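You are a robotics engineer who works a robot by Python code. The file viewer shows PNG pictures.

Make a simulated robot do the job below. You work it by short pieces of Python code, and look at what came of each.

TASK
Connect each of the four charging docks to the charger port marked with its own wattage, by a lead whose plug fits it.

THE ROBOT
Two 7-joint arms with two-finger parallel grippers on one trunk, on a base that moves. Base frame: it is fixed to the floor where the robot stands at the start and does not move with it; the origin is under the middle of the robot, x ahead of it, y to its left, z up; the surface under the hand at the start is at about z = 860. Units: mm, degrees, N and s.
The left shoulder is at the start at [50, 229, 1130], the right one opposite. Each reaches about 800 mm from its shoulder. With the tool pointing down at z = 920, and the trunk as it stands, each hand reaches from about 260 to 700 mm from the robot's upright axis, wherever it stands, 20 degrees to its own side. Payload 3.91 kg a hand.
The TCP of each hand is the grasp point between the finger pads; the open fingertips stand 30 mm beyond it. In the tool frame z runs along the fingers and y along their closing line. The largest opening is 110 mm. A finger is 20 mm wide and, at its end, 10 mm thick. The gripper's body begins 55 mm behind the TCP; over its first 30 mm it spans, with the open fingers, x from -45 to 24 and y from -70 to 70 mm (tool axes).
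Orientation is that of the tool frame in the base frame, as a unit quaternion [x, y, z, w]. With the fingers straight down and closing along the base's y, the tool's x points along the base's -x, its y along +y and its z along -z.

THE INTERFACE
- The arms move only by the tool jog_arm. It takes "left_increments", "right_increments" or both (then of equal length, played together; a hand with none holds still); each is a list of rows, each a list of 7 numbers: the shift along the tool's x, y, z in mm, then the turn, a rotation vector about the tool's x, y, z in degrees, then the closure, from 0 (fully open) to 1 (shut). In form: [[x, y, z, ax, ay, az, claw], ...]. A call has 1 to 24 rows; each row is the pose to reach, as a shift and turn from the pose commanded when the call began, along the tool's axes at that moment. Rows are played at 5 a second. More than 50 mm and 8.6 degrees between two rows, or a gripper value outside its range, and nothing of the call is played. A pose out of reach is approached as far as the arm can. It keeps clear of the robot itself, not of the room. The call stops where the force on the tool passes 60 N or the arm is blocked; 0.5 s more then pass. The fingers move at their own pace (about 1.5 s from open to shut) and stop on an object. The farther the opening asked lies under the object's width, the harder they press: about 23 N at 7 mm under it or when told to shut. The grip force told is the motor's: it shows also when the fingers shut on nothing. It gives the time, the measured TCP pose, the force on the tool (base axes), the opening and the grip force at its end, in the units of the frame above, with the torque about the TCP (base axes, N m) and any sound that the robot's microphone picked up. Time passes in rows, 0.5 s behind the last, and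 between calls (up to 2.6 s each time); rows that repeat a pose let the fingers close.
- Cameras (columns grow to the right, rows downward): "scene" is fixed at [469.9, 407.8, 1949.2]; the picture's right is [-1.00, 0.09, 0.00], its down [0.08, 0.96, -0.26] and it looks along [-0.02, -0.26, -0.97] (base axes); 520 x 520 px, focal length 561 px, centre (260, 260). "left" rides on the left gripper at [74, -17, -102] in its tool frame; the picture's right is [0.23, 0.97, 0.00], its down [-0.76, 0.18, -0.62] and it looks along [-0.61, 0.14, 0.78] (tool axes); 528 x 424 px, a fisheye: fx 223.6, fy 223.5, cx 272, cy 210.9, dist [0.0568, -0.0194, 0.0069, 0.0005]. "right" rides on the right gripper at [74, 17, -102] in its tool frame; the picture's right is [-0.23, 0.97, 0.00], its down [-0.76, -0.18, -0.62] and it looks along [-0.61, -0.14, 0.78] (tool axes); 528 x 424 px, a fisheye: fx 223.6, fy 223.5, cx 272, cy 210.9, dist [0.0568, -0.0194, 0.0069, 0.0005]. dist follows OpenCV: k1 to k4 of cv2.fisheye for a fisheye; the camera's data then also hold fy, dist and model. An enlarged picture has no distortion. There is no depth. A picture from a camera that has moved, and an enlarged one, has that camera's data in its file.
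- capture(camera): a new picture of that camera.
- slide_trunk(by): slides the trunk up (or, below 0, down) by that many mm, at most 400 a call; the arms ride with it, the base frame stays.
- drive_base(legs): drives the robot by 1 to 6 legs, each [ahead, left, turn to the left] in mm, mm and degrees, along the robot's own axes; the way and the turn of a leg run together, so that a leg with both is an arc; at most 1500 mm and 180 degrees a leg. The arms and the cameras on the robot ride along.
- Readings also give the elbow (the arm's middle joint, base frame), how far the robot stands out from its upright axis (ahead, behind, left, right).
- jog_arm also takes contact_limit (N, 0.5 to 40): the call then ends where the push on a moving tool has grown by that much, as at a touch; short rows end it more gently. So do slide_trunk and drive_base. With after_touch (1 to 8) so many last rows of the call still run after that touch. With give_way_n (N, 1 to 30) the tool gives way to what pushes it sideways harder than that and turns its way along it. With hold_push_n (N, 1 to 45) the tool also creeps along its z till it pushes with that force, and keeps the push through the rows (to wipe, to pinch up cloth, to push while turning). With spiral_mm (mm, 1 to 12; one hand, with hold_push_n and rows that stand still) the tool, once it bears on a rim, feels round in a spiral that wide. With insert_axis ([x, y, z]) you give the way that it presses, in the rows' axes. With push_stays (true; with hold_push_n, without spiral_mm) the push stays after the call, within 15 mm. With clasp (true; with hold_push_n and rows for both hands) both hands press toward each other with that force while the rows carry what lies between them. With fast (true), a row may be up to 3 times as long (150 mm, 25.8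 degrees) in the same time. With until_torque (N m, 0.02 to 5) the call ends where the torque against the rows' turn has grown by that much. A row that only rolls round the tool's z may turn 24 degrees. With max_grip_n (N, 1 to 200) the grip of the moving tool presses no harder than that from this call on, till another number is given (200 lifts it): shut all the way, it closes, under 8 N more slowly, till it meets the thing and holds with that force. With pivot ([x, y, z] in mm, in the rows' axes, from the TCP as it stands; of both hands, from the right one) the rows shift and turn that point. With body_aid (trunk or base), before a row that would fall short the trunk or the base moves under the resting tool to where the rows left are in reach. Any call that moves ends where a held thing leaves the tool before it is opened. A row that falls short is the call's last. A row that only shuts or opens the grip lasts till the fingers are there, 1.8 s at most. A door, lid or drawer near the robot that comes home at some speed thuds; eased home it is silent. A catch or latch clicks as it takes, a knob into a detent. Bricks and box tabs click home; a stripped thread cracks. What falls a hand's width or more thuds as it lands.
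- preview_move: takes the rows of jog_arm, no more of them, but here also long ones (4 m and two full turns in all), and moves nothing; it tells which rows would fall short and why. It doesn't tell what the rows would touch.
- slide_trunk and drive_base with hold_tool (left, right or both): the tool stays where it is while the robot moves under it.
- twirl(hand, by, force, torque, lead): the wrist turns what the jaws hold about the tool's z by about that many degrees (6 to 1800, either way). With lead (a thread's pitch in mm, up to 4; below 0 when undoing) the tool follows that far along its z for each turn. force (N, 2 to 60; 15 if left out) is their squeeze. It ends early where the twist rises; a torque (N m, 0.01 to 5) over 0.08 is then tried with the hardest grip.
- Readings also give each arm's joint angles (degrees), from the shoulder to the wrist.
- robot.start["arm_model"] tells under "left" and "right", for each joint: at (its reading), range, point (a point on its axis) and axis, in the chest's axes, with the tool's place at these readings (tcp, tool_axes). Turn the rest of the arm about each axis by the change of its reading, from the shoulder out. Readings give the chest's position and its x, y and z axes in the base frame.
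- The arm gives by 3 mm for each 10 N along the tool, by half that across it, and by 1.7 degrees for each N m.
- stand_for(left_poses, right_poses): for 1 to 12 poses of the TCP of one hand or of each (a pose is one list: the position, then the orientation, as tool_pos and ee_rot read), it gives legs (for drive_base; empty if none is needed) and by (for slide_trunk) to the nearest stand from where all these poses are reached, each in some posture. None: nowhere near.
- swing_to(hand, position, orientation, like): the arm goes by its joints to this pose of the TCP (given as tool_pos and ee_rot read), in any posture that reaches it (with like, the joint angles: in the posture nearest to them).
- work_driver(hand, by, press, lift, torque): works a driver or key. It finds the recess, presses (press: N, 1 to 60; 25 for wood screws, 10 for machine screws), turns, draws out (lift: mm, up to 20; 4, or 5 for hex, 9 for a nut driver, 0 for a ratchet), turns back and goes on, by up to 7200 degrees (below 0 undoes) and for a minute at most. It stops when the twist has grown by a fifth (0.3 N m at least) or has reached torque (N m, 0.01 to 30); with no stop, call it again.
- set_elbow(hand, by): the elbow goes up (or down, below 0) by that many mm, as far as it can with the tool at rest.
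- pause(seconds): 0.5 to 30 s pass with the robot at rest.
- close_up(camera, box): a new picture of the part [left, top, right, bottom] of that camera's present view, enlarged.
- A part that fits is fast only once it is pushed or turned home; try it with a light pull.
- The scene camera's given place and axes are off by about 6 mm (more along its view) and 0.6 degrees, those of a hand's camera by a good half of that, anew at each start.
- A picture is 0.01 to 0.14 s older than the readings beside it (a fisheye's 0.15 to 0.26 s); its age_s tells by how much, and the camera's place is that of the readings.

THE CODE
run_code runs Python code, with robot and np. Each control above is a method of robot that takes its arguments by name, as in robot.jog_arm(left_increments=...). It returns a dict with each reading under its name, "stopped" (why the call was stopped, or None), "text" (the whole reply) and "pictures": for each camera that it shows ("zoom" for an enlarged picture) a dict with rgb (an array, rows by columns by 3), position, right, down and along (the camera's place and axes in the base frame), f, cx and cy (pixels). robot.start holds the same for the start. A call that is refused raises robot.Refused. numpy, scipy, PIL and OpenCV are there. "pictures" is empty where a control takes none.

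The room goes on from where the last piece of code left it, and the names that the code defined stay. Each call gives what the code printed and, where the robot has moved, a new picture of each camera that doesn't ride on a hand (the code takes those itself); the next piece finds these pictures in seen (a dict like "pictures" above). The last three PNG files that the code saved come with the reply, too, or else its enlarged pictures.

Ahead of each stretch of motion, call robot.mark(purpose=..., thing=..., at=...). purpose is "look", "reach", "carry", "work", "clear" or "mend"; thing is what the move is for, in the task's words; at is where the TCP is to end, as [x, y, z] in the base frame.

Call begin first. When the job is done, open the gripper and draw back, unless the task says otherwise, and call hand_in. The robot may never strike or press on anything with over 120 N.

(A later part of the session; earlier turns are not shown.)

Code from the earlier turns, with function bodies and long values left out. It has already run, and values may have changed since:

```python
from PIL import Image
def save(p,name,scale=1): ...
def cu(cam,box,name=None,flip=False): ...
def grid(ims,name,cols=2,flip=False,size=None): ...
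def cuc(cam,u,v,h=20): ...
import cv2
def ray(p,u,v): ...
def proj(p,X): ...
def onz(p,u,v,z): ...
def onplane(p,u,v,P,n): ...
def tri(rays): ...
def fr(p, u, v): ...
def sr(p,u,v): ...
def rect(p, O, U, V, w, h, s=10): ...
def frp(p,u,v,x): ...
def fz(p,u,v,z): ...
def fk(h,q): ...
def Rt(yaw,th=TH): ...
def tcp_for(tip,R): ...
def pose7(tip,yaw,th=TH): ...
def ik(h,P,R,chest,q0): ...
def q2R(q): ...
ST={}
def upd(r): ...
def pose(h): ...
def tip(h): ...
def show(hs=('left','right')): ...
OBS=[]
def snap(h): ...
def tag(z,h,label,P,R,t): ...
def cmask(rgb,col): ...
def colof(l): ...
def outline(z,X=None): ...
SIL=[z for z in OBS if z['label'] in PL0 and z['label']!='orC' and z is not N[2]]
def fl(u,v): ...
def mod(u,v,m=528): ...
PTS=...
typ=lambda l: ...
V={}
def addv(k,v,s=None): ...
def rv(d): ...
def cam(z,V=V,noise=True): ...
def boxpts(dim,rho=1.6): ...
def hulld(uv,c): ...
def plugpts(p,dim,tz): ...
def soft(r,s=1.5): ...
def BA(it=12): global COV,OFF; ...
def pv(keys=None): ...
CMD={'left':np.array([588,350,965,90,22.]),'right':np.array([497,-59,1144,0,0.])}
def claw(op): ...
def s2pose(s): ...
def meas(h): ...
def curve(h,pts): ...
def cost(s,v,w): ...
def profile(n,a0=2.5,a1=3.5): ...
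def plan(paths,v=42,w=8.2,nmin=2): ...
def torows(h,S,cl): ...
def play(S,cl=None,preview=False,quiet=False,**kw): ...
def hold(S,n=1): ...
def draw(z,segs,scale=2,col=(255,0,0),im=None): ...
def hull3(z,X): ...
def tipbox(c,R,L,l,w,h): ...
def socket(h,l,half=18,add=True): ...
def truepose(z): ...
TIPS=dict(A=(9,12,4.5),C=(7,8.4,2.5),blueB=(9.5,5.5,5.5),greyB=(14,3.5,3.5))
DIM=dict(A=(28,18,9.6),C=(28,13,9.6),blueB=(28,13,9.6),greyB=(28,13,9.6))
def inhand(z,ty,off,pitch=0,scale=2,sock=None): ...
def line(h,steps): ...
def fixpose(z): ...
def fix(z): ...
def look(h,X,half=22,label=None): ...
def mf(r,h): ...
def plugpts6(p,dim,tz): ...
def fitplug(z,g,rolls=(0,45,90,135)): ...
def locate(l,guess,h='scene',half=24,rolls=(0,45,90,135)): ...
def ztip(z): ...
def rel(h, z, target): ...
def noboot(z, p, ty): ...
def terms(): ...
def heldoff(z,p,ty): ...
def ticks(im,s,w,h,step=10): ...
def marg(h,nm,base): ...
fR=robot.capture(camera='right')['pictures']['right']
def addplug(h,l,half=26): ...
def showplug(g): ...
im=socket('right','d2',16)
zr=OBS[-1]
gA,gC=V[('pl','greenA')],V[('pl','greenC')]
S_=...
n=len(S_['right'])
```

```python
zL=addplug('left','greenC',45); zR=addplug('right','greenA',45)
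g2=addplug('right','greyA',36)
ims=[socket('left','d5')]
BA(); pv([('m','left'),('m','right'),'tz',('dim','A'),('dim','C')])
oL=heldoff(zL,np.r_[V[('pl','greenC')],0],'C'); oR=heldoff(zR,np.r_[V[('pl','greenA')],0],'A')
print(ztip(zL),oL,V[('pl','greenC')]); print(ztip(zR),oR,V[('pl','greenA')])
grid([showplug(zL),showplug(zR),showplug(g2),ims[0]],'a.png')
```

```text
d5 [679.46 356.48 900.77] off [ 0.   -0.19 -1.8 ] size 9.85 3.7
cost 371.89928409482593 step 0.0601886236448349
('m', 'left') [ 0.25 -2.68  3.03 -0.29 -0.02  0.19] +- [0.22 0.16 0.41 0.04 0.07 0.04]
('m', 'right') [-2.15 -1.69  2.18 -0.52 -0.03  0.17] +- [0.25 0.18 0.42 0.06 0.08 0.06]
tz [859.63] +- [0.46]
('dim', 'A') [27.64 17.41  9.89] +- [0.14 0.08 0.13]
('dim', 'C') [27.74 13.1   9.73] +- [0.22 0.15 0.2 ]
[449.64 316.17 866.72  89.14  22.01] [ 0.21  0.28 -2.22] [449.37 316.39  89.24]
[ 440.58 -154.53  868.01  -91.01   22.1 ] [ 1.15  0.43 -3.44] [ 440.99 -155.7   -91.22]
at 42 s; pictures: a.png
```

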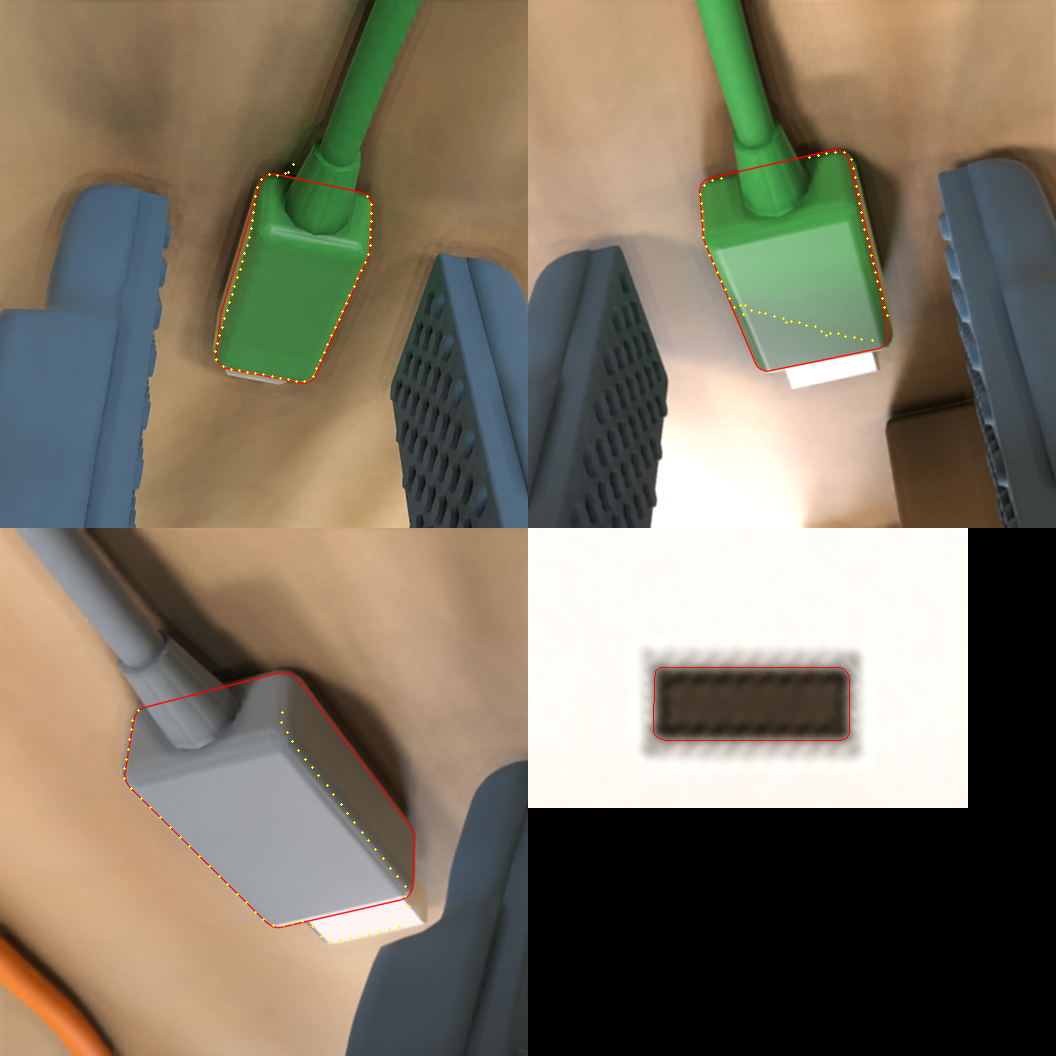

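```python
def prune(g,thr=4):
    l=g['label']; d=hulld(proj(cam(g),plugpts(V[('pl',l)],V[('dim',typ(l))],V['tz'][0])),g['c']); g['c']=g['c'][np.abs(d)<thr]
for g in [zL,zR,g2]: prune(g)
tL=CMD['left']+[-0.2,0.1,-1.6,0,0]; tR=CMD['right']+[0.4,-1.0,-2.8,0,0]
robot.mark(purpose='reach',thing='green lead, both plugs',at=[449,305,893])
r=play({'left':np.array([tL,tL]),'right':np.array([tR,tR])},{'left':[claw(27),1],'right':[claw(33),1]})
```

```text
["left joints allow a turn about the tool's z of: [330.0, -10.0]", "right joints allow a turn about the tool's z of: [180.0, -170.0]"]
t 42.9 stopped: None
left tip [449.61 316.31 865.07] yaw 89.2 th 21.9 roll -0.1 F [0.5, 0.0, -0.2] T [0.01, 0.03, -0.02] open 12.4 grip 22.9 q [  97   56 -111  126   77  -96  160]
right tip [ 441.42 -155.45  864.49] yaw -90.8 th 22.0 roll 0.2 F [0.4, 0.1, -0.6] T [0.01, -0.01, 0.0] open 17.2 grip 23.5 q [ 112   27 -126  121  -86   80   -2]
   meas-cmd [ 0.45 -0.26  0.17  0.01 -0.06]
   meas-cmd [ 1.01  1.16 -0.21  0.24  0.01]
at 43 s; pictures: scene
```

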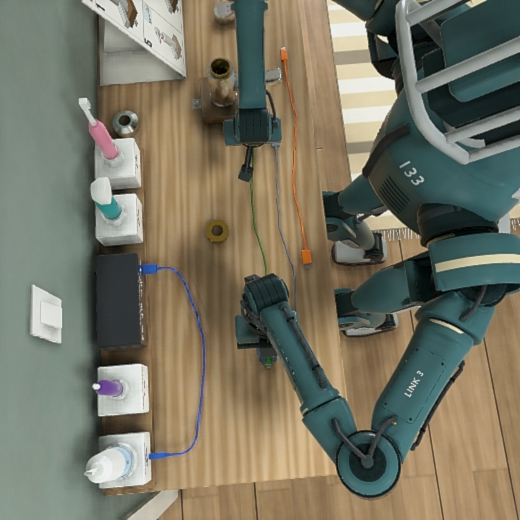

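```python
DIM['A']=(27.8,17.5,9.85); DIM['C']=(27.8,13.1,9.8)
g2=addplug('right','greyA',36); prune(g2,25)
ims=[socket('left','d5')]
zL=look('left',tip('left'),45); zR=look('right',tip('right'),45)
BA(); prune(g2); BA()
oL=heldoff(zL,np.r_[V[('pl','greenC')],0],'C'); oR=heldoff(zR,np.r_[V[('pl','greenA')],0],'A')
print(ztip(zL),oL); print(ztip(zR),oR)
inhand(zL,'C',[oL[0],0,oL[2]])[0].save('a.png'); inhand(zR,'A',[oR[0],0,oR[2]])[0].save('b.png')
```

```text
d5 [679.52 356.07 902.47] off [ 0.   -0.57  0.09] size 9.85 3.7
cost 305.13868035570124 step 0.10962530102709828
cost 292.06902260878735 step 0.18630599774944034
[449.39 316.82 865.04  89.15  21.99] [-0.42 -0.05 -0.61]
[ 441.14 -155.66  865.41  -90.87   22.03] [ 0.06 -0.1  -0.89]
at 43 s; pictures: a.png, b.png
```

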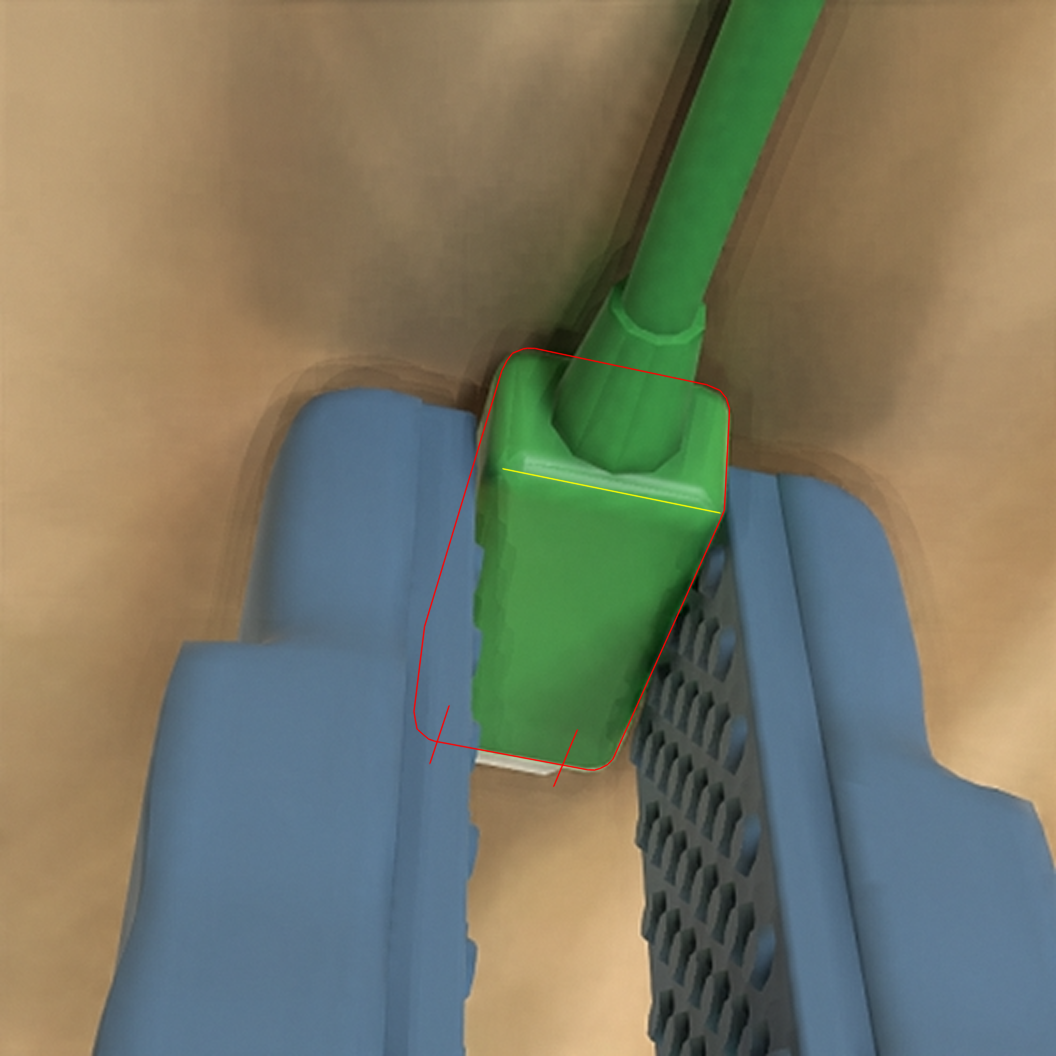

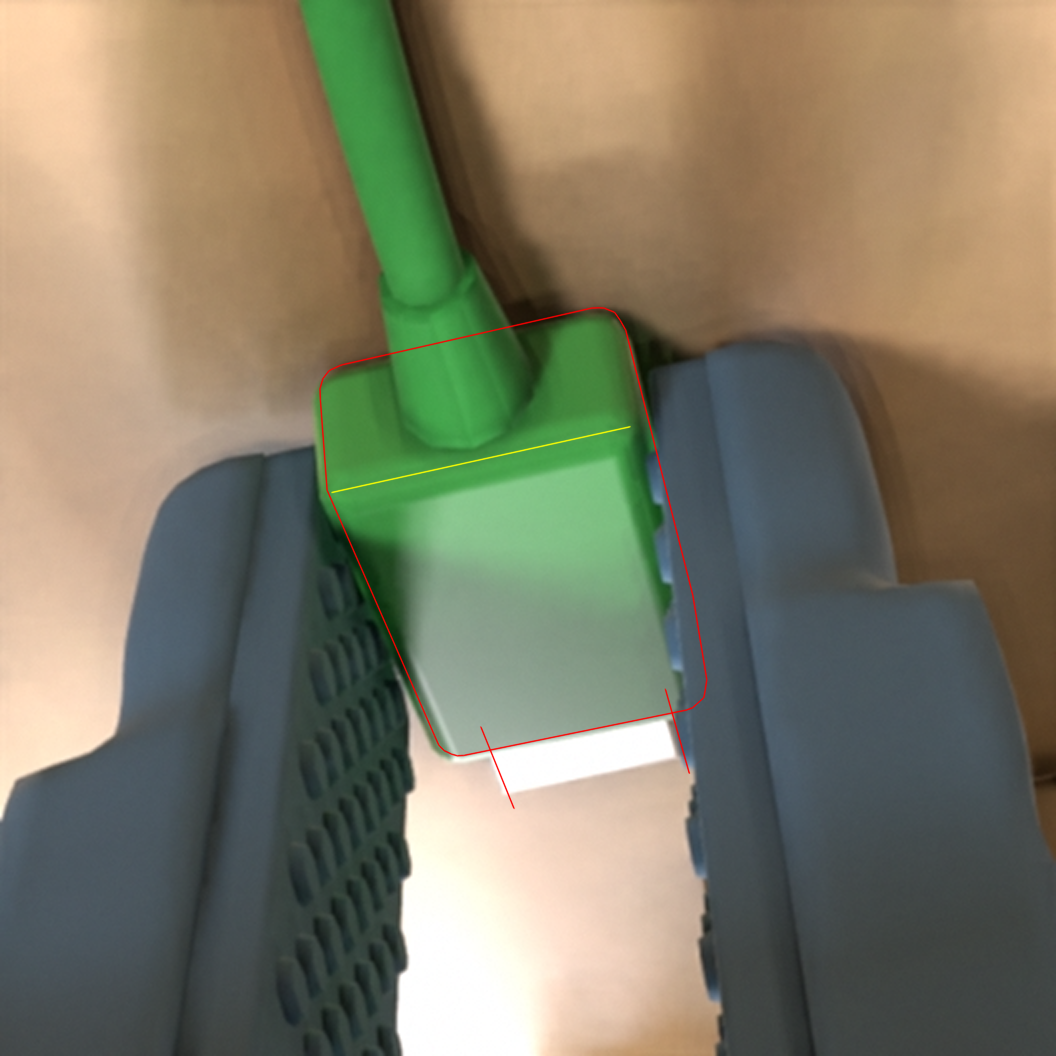

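```python
OL=[-0.4,0,-0.55]; OR=[0.06,-0.2,-0.55]
S_=plan({'left':[[450,312,925,86,22],[490,280,985,45,22],[570,257,975,0,22]],
         'right':[[441,-148,935,-88,22],[480,-60,995,-45,22],[570,60,980,0,22]]})
r=play(S_,preview=True)
if 'every row' in r['text']:
    robot.mark(purpose='carry',thing='green lead to the 5 W dock and 5 W port',at=[629,357,931])
    r=play(S_)
    r=upd(robot.drive_base(legs=[[0,100,0]])); show(); print(ST['robot x, y, heading'],ST['chest position'],ST['chest axes'])
    for h in CMD: CMD[h][1]+=100
    print([meas(h)-CMD[h] for h in CMD])
```

```text
15 rows: every row is in reach
["left joints allow a turn about the tool's z of: [230.0, -110.0]", "right joints allow a turn about the tool's z of: [260.0, -80.0]"]
t 46.4 stopped: None
left tip [568.59 257.7  976.57] yaw -0.0 th 21.9 roll 0.0 F [0.6, 0.0, -0.2] T [-0.01, 0.02, 0.0] open 12.4 grip 23.2 q [ 106   57 -100  117   80  -79   61]
right tip [570.64  60.16 980.69] yaw -0.3 th 22.0 roll -0.2 F [-0.1, -0.6, 1.0] T [0.01, 0.0, 0.0] open 17.2 grip 23.0 q [ 113    8 -106   95  -90   75  -93]
   meas-cmd [-1.41  0.7   1.57 -0.   -0.1 ]
   meas-cmd [ 0.64  0.16  0.69 -0.27  0.01]
t 48.0 stopped: None
left tip [570.29 356.48 974.17] yaw 0.2 th 21.9 roll 0.1 F [-0.5, 0.2, -0.5] T [-0.01, 0.04, 0.01] open 12.4 grip 22.8 q [ 106   57 -100  117   80  -79   61]
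right tip [572.14 160.02 980.69] yaw -0.2 th 22.0 roll -0.1 F [-0.4, -0.6, 0.1] T [-0.03, -0.02, -0.02] open 17.2 grip 22.9 q [ 113    8 -106   95  -90   75  -92]
[88.0, 126.7, -0.0] [90.8, 123.9, 1130.1] [[1.0, 0.0, 0.0], [0.0, 1.0, 0.0003], [0.0, -0.0003, 1.0]]
[array([ 0.29, -0.52, -0.83,  0.25, -0.1 ]), array([ 2.14,  0.02,  0.69, -0.25,  0.01])]
at 48 s; pictures: scene
```

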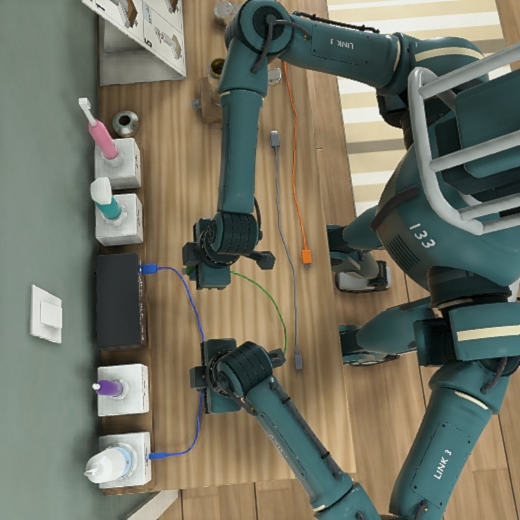

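```python
fR=robot.capture(camera='right')['pictures']['right']; fL=robot.capture(camera='left')['pictures']['left']
grid([fL,fR],'a.png',2,flip=True,size=800)
ims=[socket('right',l,add=False) for l in ['d2','d10','p10','p5','p2','d5']]+[socket('left',l,add=False) for l in ['p10','p5','p2','d5']]
grid(ims,'b.png',4)
```

```text
d2 [678.85 -93.79 903.16] off [ 0.   -0.77  0.85] size 4.85 4.65
d10 [678.92  26.01 903.15] off [ 0.   -0.83  0.81] size 9.85 3.8
p10 [679.25 168.97 902.1 ] off [ 0.   -1.59 -0.22] size 1.95 14.0
p5 [679.31 212.01 902.9 ] off [ 0.   -0.55  0.58] size 14.7 7.05
p2 [679.38 254.11 902.83] off [ 0.   -0.47  0.53] size 14.7 7.05
d5 [679.57 356.46 902.66] off [ 0.   -0.17  0.32] size 9.75 3.75
p10 [679.25 169.46 902.09] off [ 0.   -1.09 -0.23] size 14.6 6.95
p5 [679.31 211.42 902.14] off [ 0.   -1.15 -0.18] size 14.6 6.95
p2 [679.38 253.37 902.18] off [ 0.   -1.21 -0.12] size 14.6 6.95
d5 [679.57 366.99 898.93] off [ 0.   10.36 -3.4 ] size 1.45 8.35
at 48 s; pictures: a.png, b.png
```

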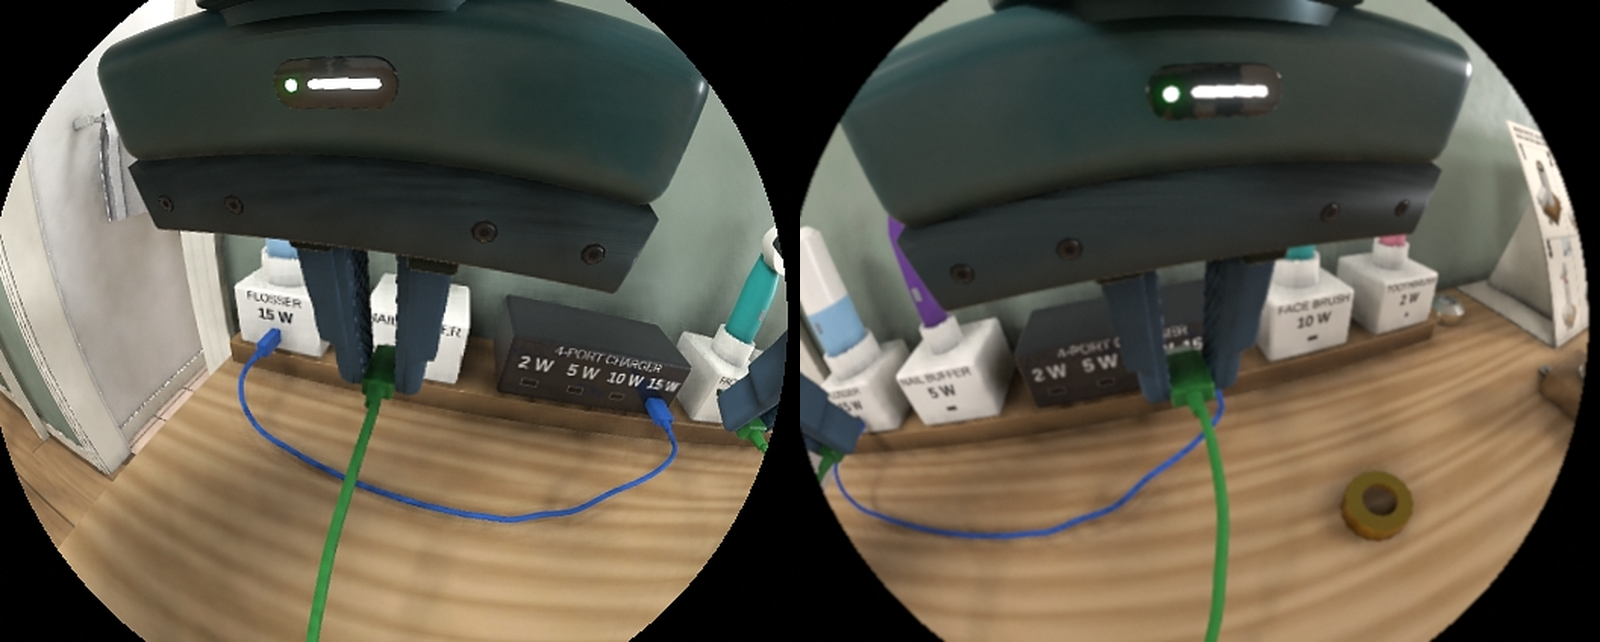

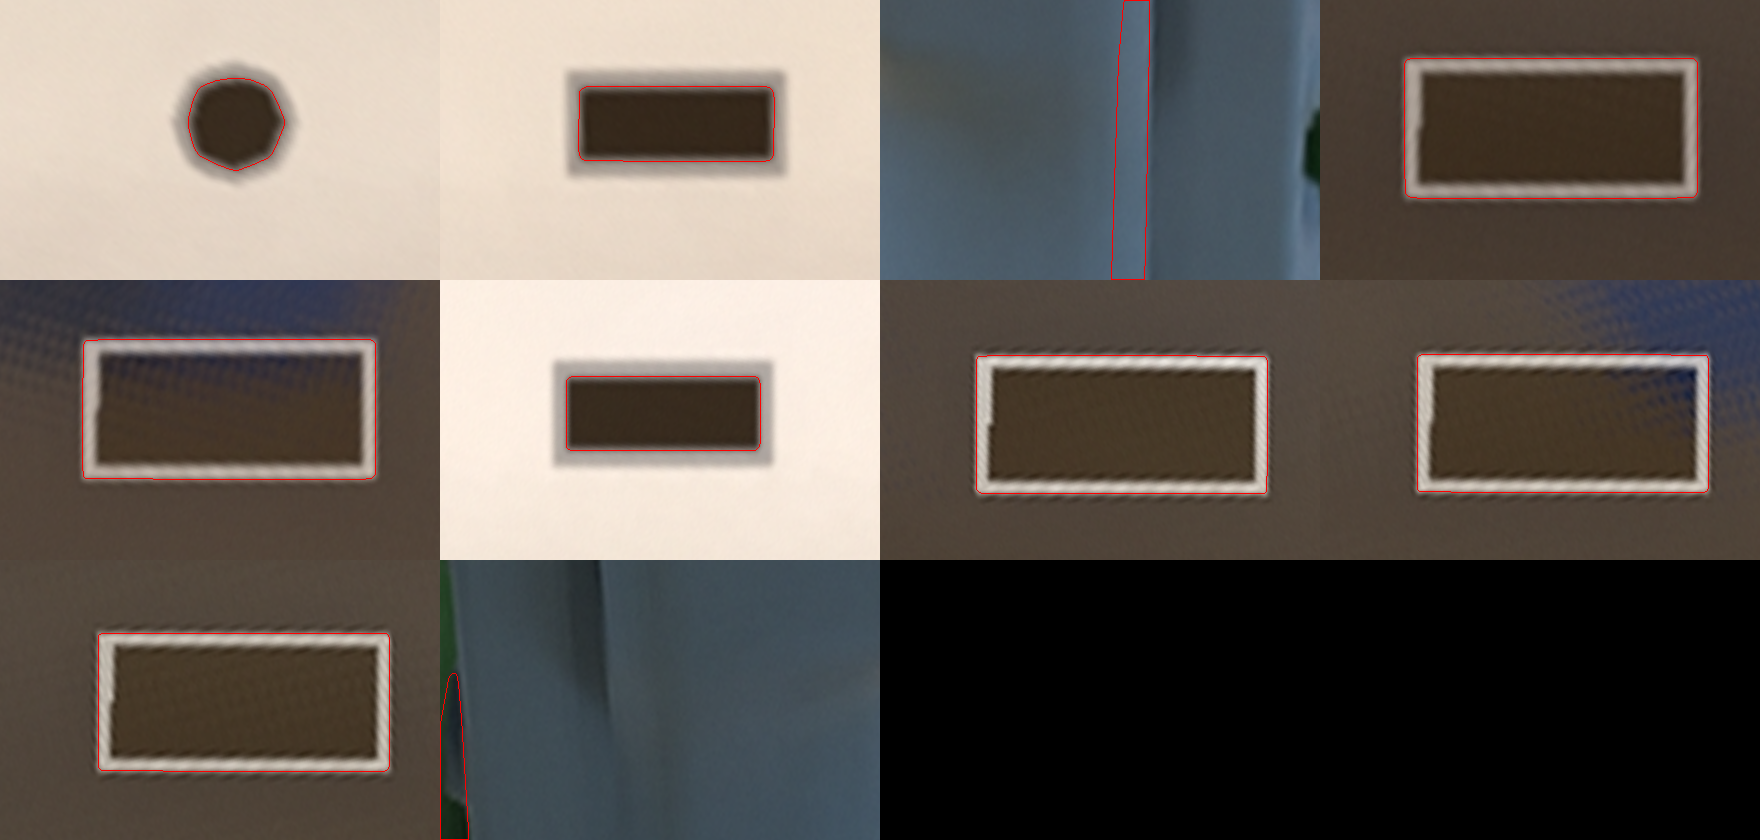

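```python
_socket0=socket
SIZE=dict(d2=(4.7,4.6),d15=(6.8,6.7),d5=(9.75,3.75),d10=(9.75,3.75))
import io,contextlib
def socket(h,l,half=18):
    buf=io.StringIO()
    try:
        with contextlib.redirect_stdout(buf): im=_socket0(h,l,half,True)
    except Exception as e: print(h,l,'no view'); return Image.new('RGB',(440,280))
    w,hh=[float(x) for x in buf.getvalue().split('size')[1].split()]; e=SIZE.get(l,(14.6,6.95))
    if abs(w-e[0])>.45 or abs(hh-e[1])>.4: PTS.pop(); print(h,l,'hidden')
    else: print(h,buf.getvalue().strip())
    return im
ims=[socket('right',l) for l in ['d2','d10','p5','p2','d5']]; zR=OBS[-1]; ims+=[socket('left',l) for l in ['p10','p5','p2']]; zL=OBS[-1]
BA(); pv([('m','left'),('m','right'),'line']); print(ztip(zL),ztip(zR))
def standoff(l,ty,o,gap=15): 
    s=V[('so',l)]; return [s[0]-13.9-TIPS[ty][0]-gap-o[0],s[1]-o[1],s[2]-o[2],0,22]
tL=rel('left',zL,standoff('d5','C',OL)); tR=rel('right',zR,standoff('p5','A',OR)); print(tL,tR)
S_=plan({'left':[[615,tL[1],925,tL[3],tL[4]],tL+[-8,0,0,0,0],tL],'right':[[612,tR[1]-6,930,tR[3],tR[4]],tR+[-8,0,0,0,0],tR]},v=24)
r=play(S_,preview=True)
if 'every row' in r['text']:
    robot.mark(purpose='carry',thing='green lead to the 5 W dock and 5 W port',at=[632,357,931])
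    r=play(S_)
grid(ims,'a.png',4,size=200)
```

```text
right d2 [678.85 -93.79 903.16] off [ 0.   -0.77  0.85] size 4.85 4.65
right d10 [678.92  26.03 903.15] off [ 0.   -0.82  0.8 ] size 9.8 3.8
right p5 [679.31 212.01 902.91] off [ 0.   -0.55  0.59] size 14.7 7.05
right p2 [679.38 254.11 902.83] off [ 0.   -0.46  0.53] size 14.7 7.05
right d5 [679.57 356.47 902.66] off [ 0.   -0.17  0.32] size 9.75 3.75
left p10 [679.25 169.46 902.09] off [ 0.   -1.09 -0.23] size 14.6 6.95
left p5 [679.31 211.42 902.14] off [ 0.   -1.15 -0.18] size 14.6 6.95
left p2 [679.38 253.37 902.18] off [ 0.   -1.2  -0.12] size 14.6 6.95
cost 300.1992680132411 step 0.1921749798620997
('m', 'left') [ 0.21 -2.67  3.08 -0.28 -0.02  0.18] +- [0.22 0.15 0.39 0.04 0.07 0.04]
('m', 'right') [-2.26 -1.68  2.25 -0.52 -0.01  0.19] +- [0.24 0.16 0.4  0.05 0.07 0.05]
line [679.22 902.38   0.1   41.99] +- [0.25 0.42 0.05 0.06]
[570.24 357.76 974.79   0.23  22.01] [571.4  160.12 979.45  -0.23  22.01]
[643.78 355.72 903.16  -0.23  21.99] [638.9  212.46 903.49   0.23  21.99]
8 rows: every row is in reach
["left joints allow a turn about the tool's z of: [230.0, -120.0]", "right joints allow a turn about the tool's z of: [300.0, -70.0]"]
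t 50.1 stopped: None
left tip [642.99 356.42 903.77] yaw 0.2 th 21.9 roll -0.0 F [-0.3, 0.6, -0.3] T [0.01, 0.01, -0.02] open 12.4 grip 23.3 q [  96   49 -102  100   74  -69   56]
right tip [639.64 210.96 902.39] yaw -0.3 th 22.0 roll -0.2 F [0.4, -1.1, -0.1] T [0.01, -0.01, -0.02] open 17.2 grip 23.3 q [ 101   -5 -110   70  -94   69 -102]
   meas-cmd [-0.79  0.7   0.61  0.45 -0.09]
   meas-cmd [ 0.74 -1.5  -1.1  -0.5   0.02]
at 50 s; pictures: scene, a.png
```

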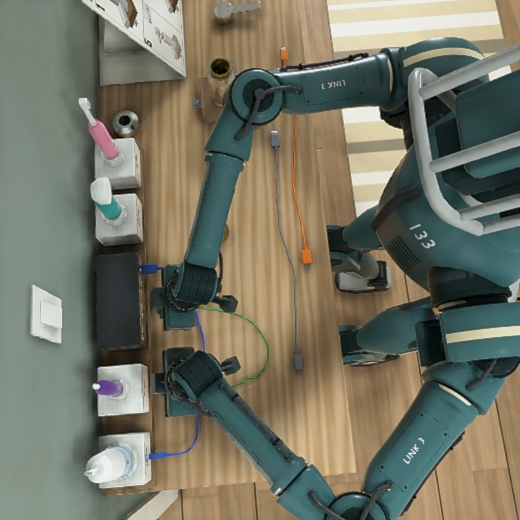

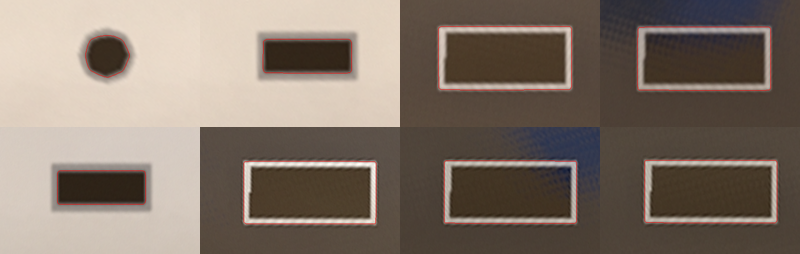

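```python
ims=[socket('right',l) for l in ['d2','d10','p10','p2']]+[socket('left',l) for l in ['p2','p5']]
zL=look('left',tip('left')+[15,0,0],45); zR=look('right',tip('right')+[15,0,0],45)
BA(); print(ztip(zL),CMD['left']); print(ztip(zR),CMD['right'])
a,TL=inhand(zL,'C',OL,sock='d5'); b,TR=inhand(zR,'A',OR,sock='p5'); a.save('a.png'); b.save('b.png')
def face(z,l): return ticks(rect(cam(z),V[('so',l)],[0,-1,0],[0,0,-1],20,12,40),40,20,12,step=2)
grid([face(zL,'d5'),face(zR,'p5')],'c.png')
```

```text
right d2 [678.79 -92.3  903.  ] off [0.   0.83 0.63] size 4.85 4.65
right d10 [678.87  27.27 902.74] off [0.   0.6  0.33] size 9.8 3.75
right p10 hidden
right p2 [679.33 255.19 902.12] off [ 0.    0.82 -0.26] size 14.65 7.0
left p2 [679.33 255.3  903.23] off [0.   0.93 0.85] size 14.55 6.9
left p5 [679.26 213.42 903.25] off [0.   1.03 0.86] size 14.55 6.9
cost 306.26894925068683 step 0.20269651974372926
[643.24 355.92 903.26   0.16  21.9 ] [643.78 355.72 903.16  -0.23  21.99]
[640.04 210.94 902.08  -0.24  22.04] [638.9  212.46 903.49   0.23  21.99]
socket - plug tip [15.79  0.66 -0.27]
socket - plug tip [15.31  1.88  0.86]
at 50 s; pictures: a.png, b.png, c.png
```

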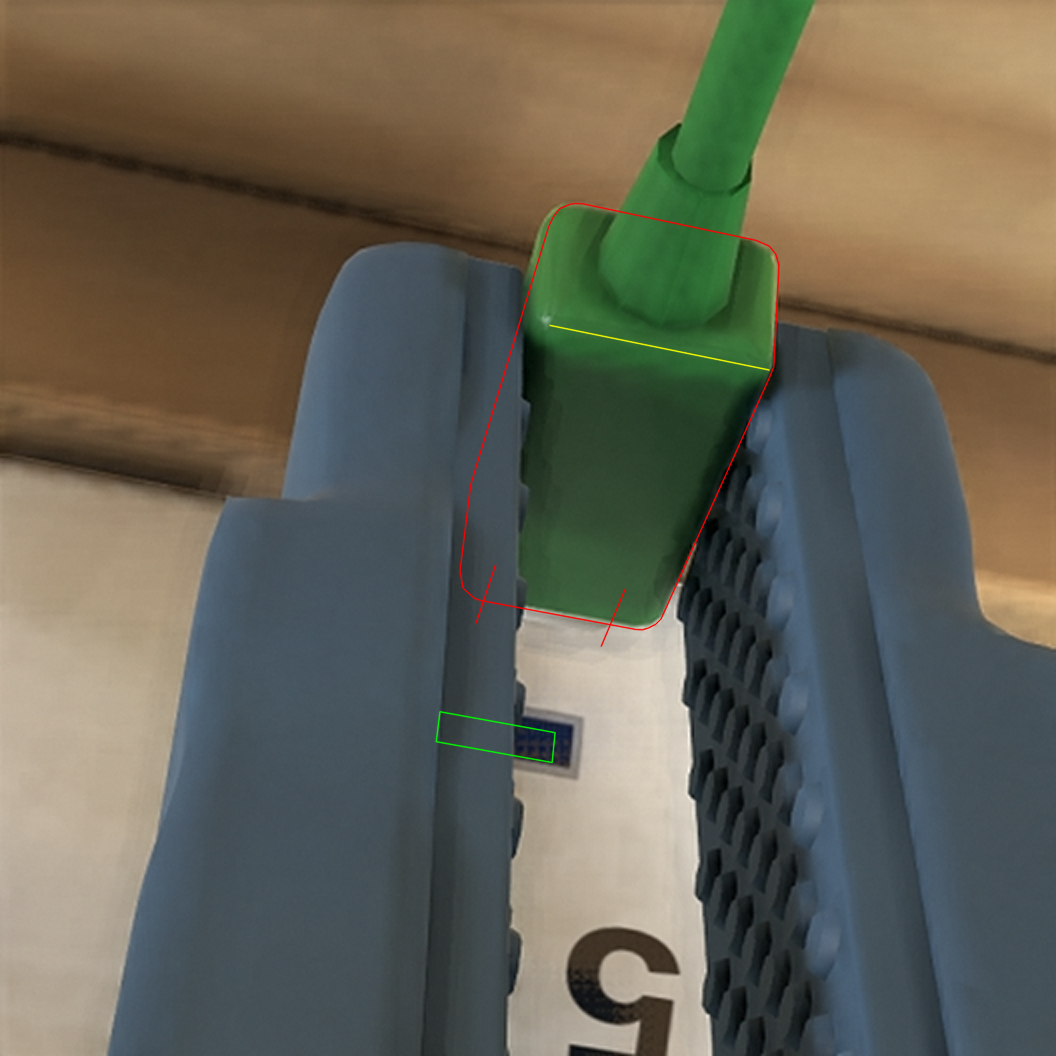

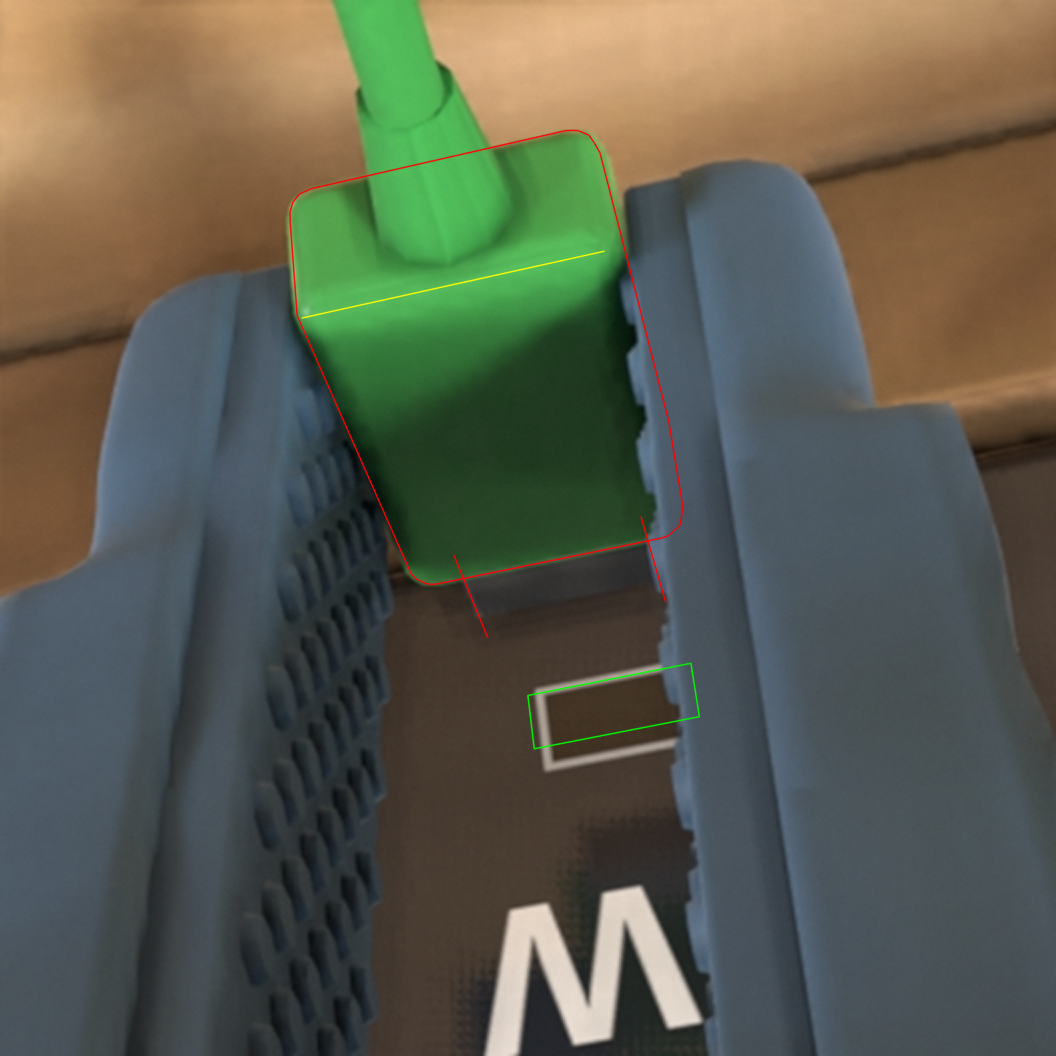

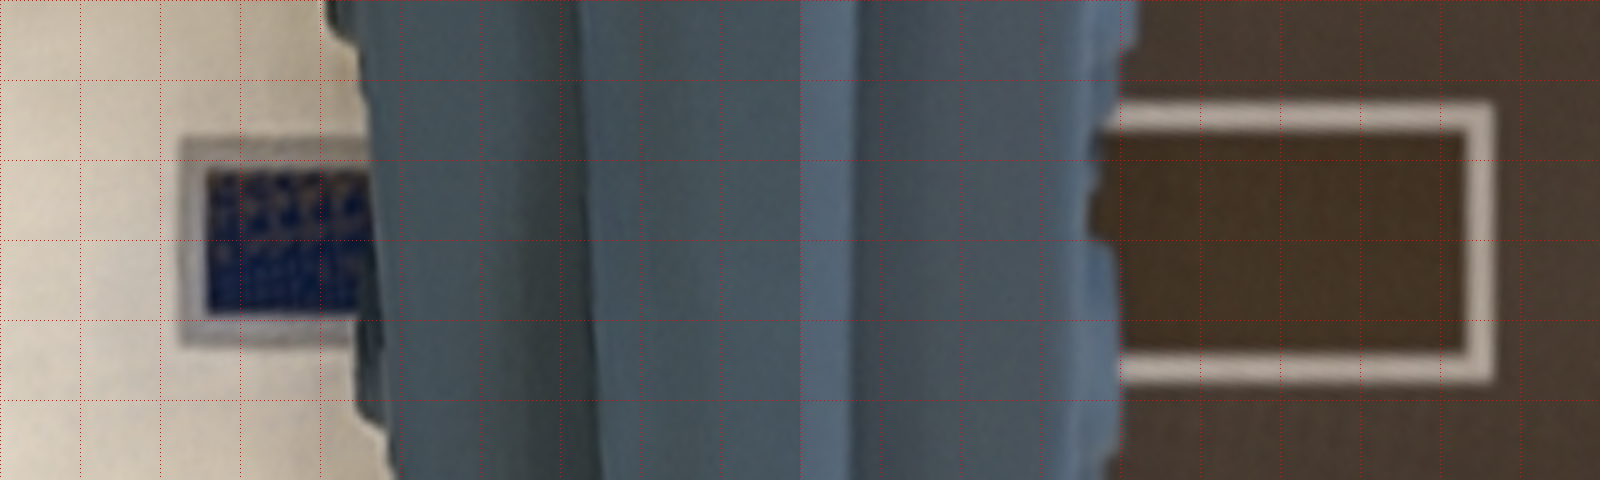

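```python
OL=[-0.45,-0.1,-0.6]; OR=[0.06,-0.1,-0.55]
def adv(h,xs,dy,dz,dyaw=0):
    return np.array([CMD[h]+[x,dy*min(1,(i+1)/2),dz*min(1,(i+1)/2),dyaw*min(1,(i+1)/2),0] for i,x in enumerate(xs)])
robot.mark(purpose='work',thing='green lead, both plugs into their sockets',at=[654,357,931])
r=play({'left':adv('left',[3,7.5,11,12.8],0.7,-0.25),'right':adv('right',[3,7.5,10.8,12.3],1.5,0.7,0.2)})
```

```text
["left joints allow a turn about the tool's z of: [220.0, -120.0]", "right joints allow a turn about the tool's z of: [280.0, -60.0]"]
t 51.2 stopped: None
left tip [657.74 357.06 903.54] yaw 0.2 th 21.8 roll -0.2 F [-0.6, -0.3, 0.2] T [0.0, -0.02, -0.02] open 12.4 grip 23.1 q [  96   47 -102   97   76  -68   54]
right tip [652.74 213.38 904.09] yaw 0.3 th 22.0 roll -0.2 F [1.0, 0.5, -0.2] T [0.01, 0.0, -0.02] open 17.2 grip 23.1 q [ 100   -6 -110   66  -94   68 -106]
   meas-cmd [ 1.16  0.64  0.64  0.43 -0.2 ]
   meas-cmd [ 1.54 -0.58 -0.1  -0.12  0.02]
at 51 s; pictures: scene
```

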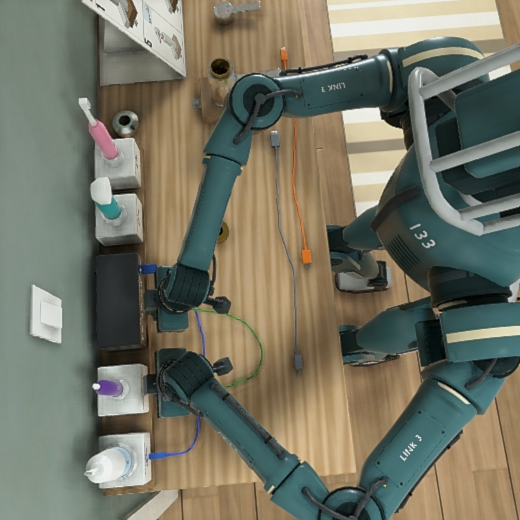

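```python
def check(spec,refs,name='a.png'):
    zs={}
    for h in spec:
        for l in refs[h]: socket(h,l)
        zs[h]=look(h,tip(h)+[15,0,0],45)
    BA(6); ims=[]; D={}
    for h,(ty,o,l) in spec.items():
        print(h,ztip(zs[h]),'cmd',CMD[h]); a,T=inhand(zs[h],ty,o,sock=l); ims.append(a); D[h]=V[('so',l)]-T
    grid(ims,name,len(ims),size=800); return D
D=check({'left':('C',OL,'d5'),'right':('A',OR,'p5')},{'left':['p2','p5'],'right':['d2','d10','p2']})
```

```text
left p2 [679.38 254.9  902.78] off [0.   0.37 0.39] size 14.55 6.9
left p5 hidden
right d2 [678.87 -93.52 902.28] off [ 0.   -0.41 -0.12] size 4.9 4.65
right d10 [678.96  26.26 902.18] off [ 0.   -0.48 -0.25] size 9.75 3.8
right p2 [679.38 254.58 901.68] off [ 0.    0.05 -0.71] size 14.7 7.0
cost 309.7555708438541 step 0.1276470561596969
left [657.16 356.43 903.01   0.11  21.88] cmd [656.58 356.42 902.91  -0.23  21.99]
socket - plug tip [1.92 0.27 0.01]
right [652.47 213.57 903.76   0.31  22.01] cmd [651.2  213.96 904.19   0.43  21.99]
socket - plug tip [ 2.88 -1.08 -0.84]
at 51 s; pictures: a.png
```

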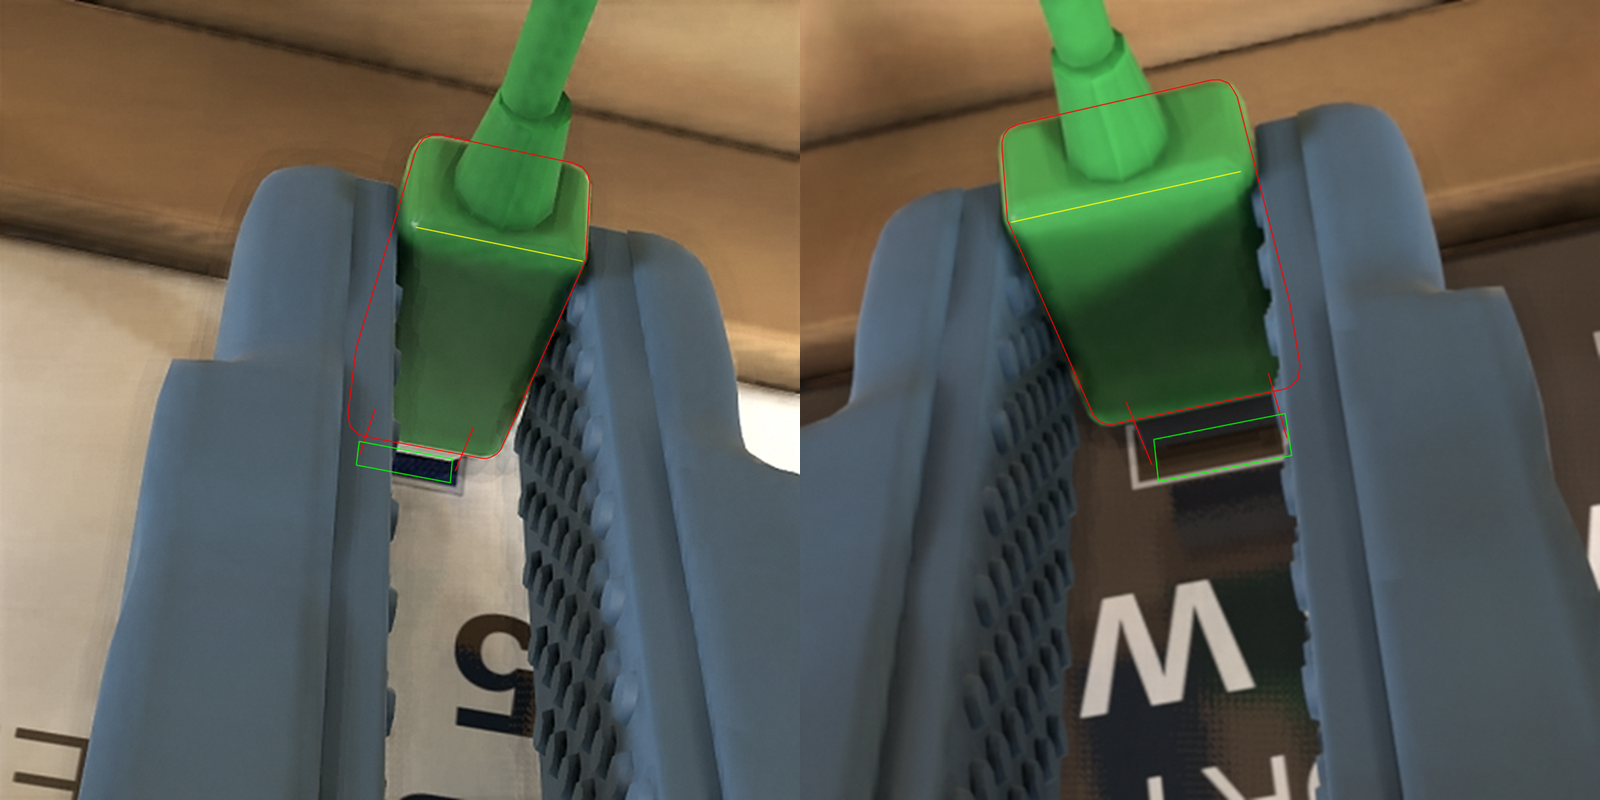

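```python
robot.mark(purpose='work',thing='green lead, charger plug into the 5 W port',at=[654,212,931])
r=play(hold({'right':adv('right',[0.8,1.8,3.3,5,7,9,11,13,15,16.8,18.2],-0.9,-0.7,-0.15)},2),contact_limit=16); print(mf(r,'right'))
snapR='snap' in r['text']
if snapR and not r['stopped']:
    robot.mark(purpose='work',thing='green lead, flat plug into the 5 W dock',at=[654,357,931])
    r=play(hold({'left':adv('left',[1,2.2,3.7,5.5,7.5,9.5,11.5,13,14.2],0.2,-0.05)},2),contact_limit=16); print(mf(r,'left'),mf(r,'right'))
```

```text
["right joints allow a turn about the tool's z of: [280.0, -60.0]", 'heard: snap']
t 54.0 stopped: None
right tip [665.95 213.4  903.73] yaw 0.2 th 21.2 roll -0.3 F [-9.3, -1.7, -1.1] T [-0.05, 0.29, -0.06] open 17.2 grip 23.1 q [  98   -8 -109   60  -93   69 -110]
   meas-cmd [-3.45  0.34  0.24 -0.1  -0.79]
[-9.85, -1.53, -0.66]
["left joints allow a turn about the tool's z of: [220.0, -120.0]", 'heard: snap']
t 56.4 stopped: None
left tip [665.11 357.4  904.05] yaw -0.0 th 21.3 roll 0.0 F [-12.2, -0.2, 2.7] T [0.03, 0.23, -0.02] open 12.4 grip 23.2 q [  96   45 -102   93   77  -68   52]
   meas-cmd [-5.67  0.78  1.2   0.23 -0.67]
[-10.7, 0.73, 2.57] [-7.14, -1.09, -1.99]
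at 56 s; pictures: scene
```

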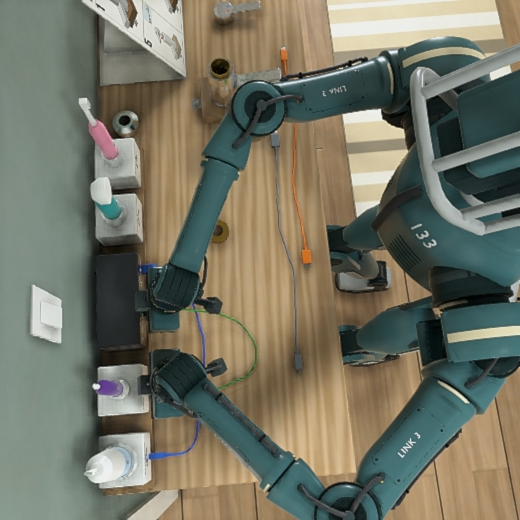

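```python
D=check({'left':('C',OL,'d5'),'right':('A',OR,'p5')},{'left':['p2'],'right':['d2','d10','p2']})
```

```text
left p2 [679.38 254.42 902.66] off [ 0.   -0.12  0.31] size 14.65 6.9
right d2 [678.89 -93.62 902.18] off [ 0.   -0.48 -0.18] size 4.95 4.75
right d10 [678.97  26.66 902.08] off [ 0.   -0.04 -0.32] size 9.8 3.75
right p2 [679.38 255.58 901.71] off [ 0.    1.04 -0.65] size 14.65 7.0
cost 314.5297741528085 step 0.034684743850657306
left [665.79 357.18 903.45   0.03  21.37] cmd [670.78 356.62 902.86  -0.23  21.99]
socket - plug tip [-6.76 -0.38 -0.24]
right [666.22 212.9  902.56   0.31  21.31] cmd [669.4  213.06 903.49   0.28  21.99]
socket - plug tip [-10.89  -0.32   0.65]
at 56 s; pictures: a.png
```

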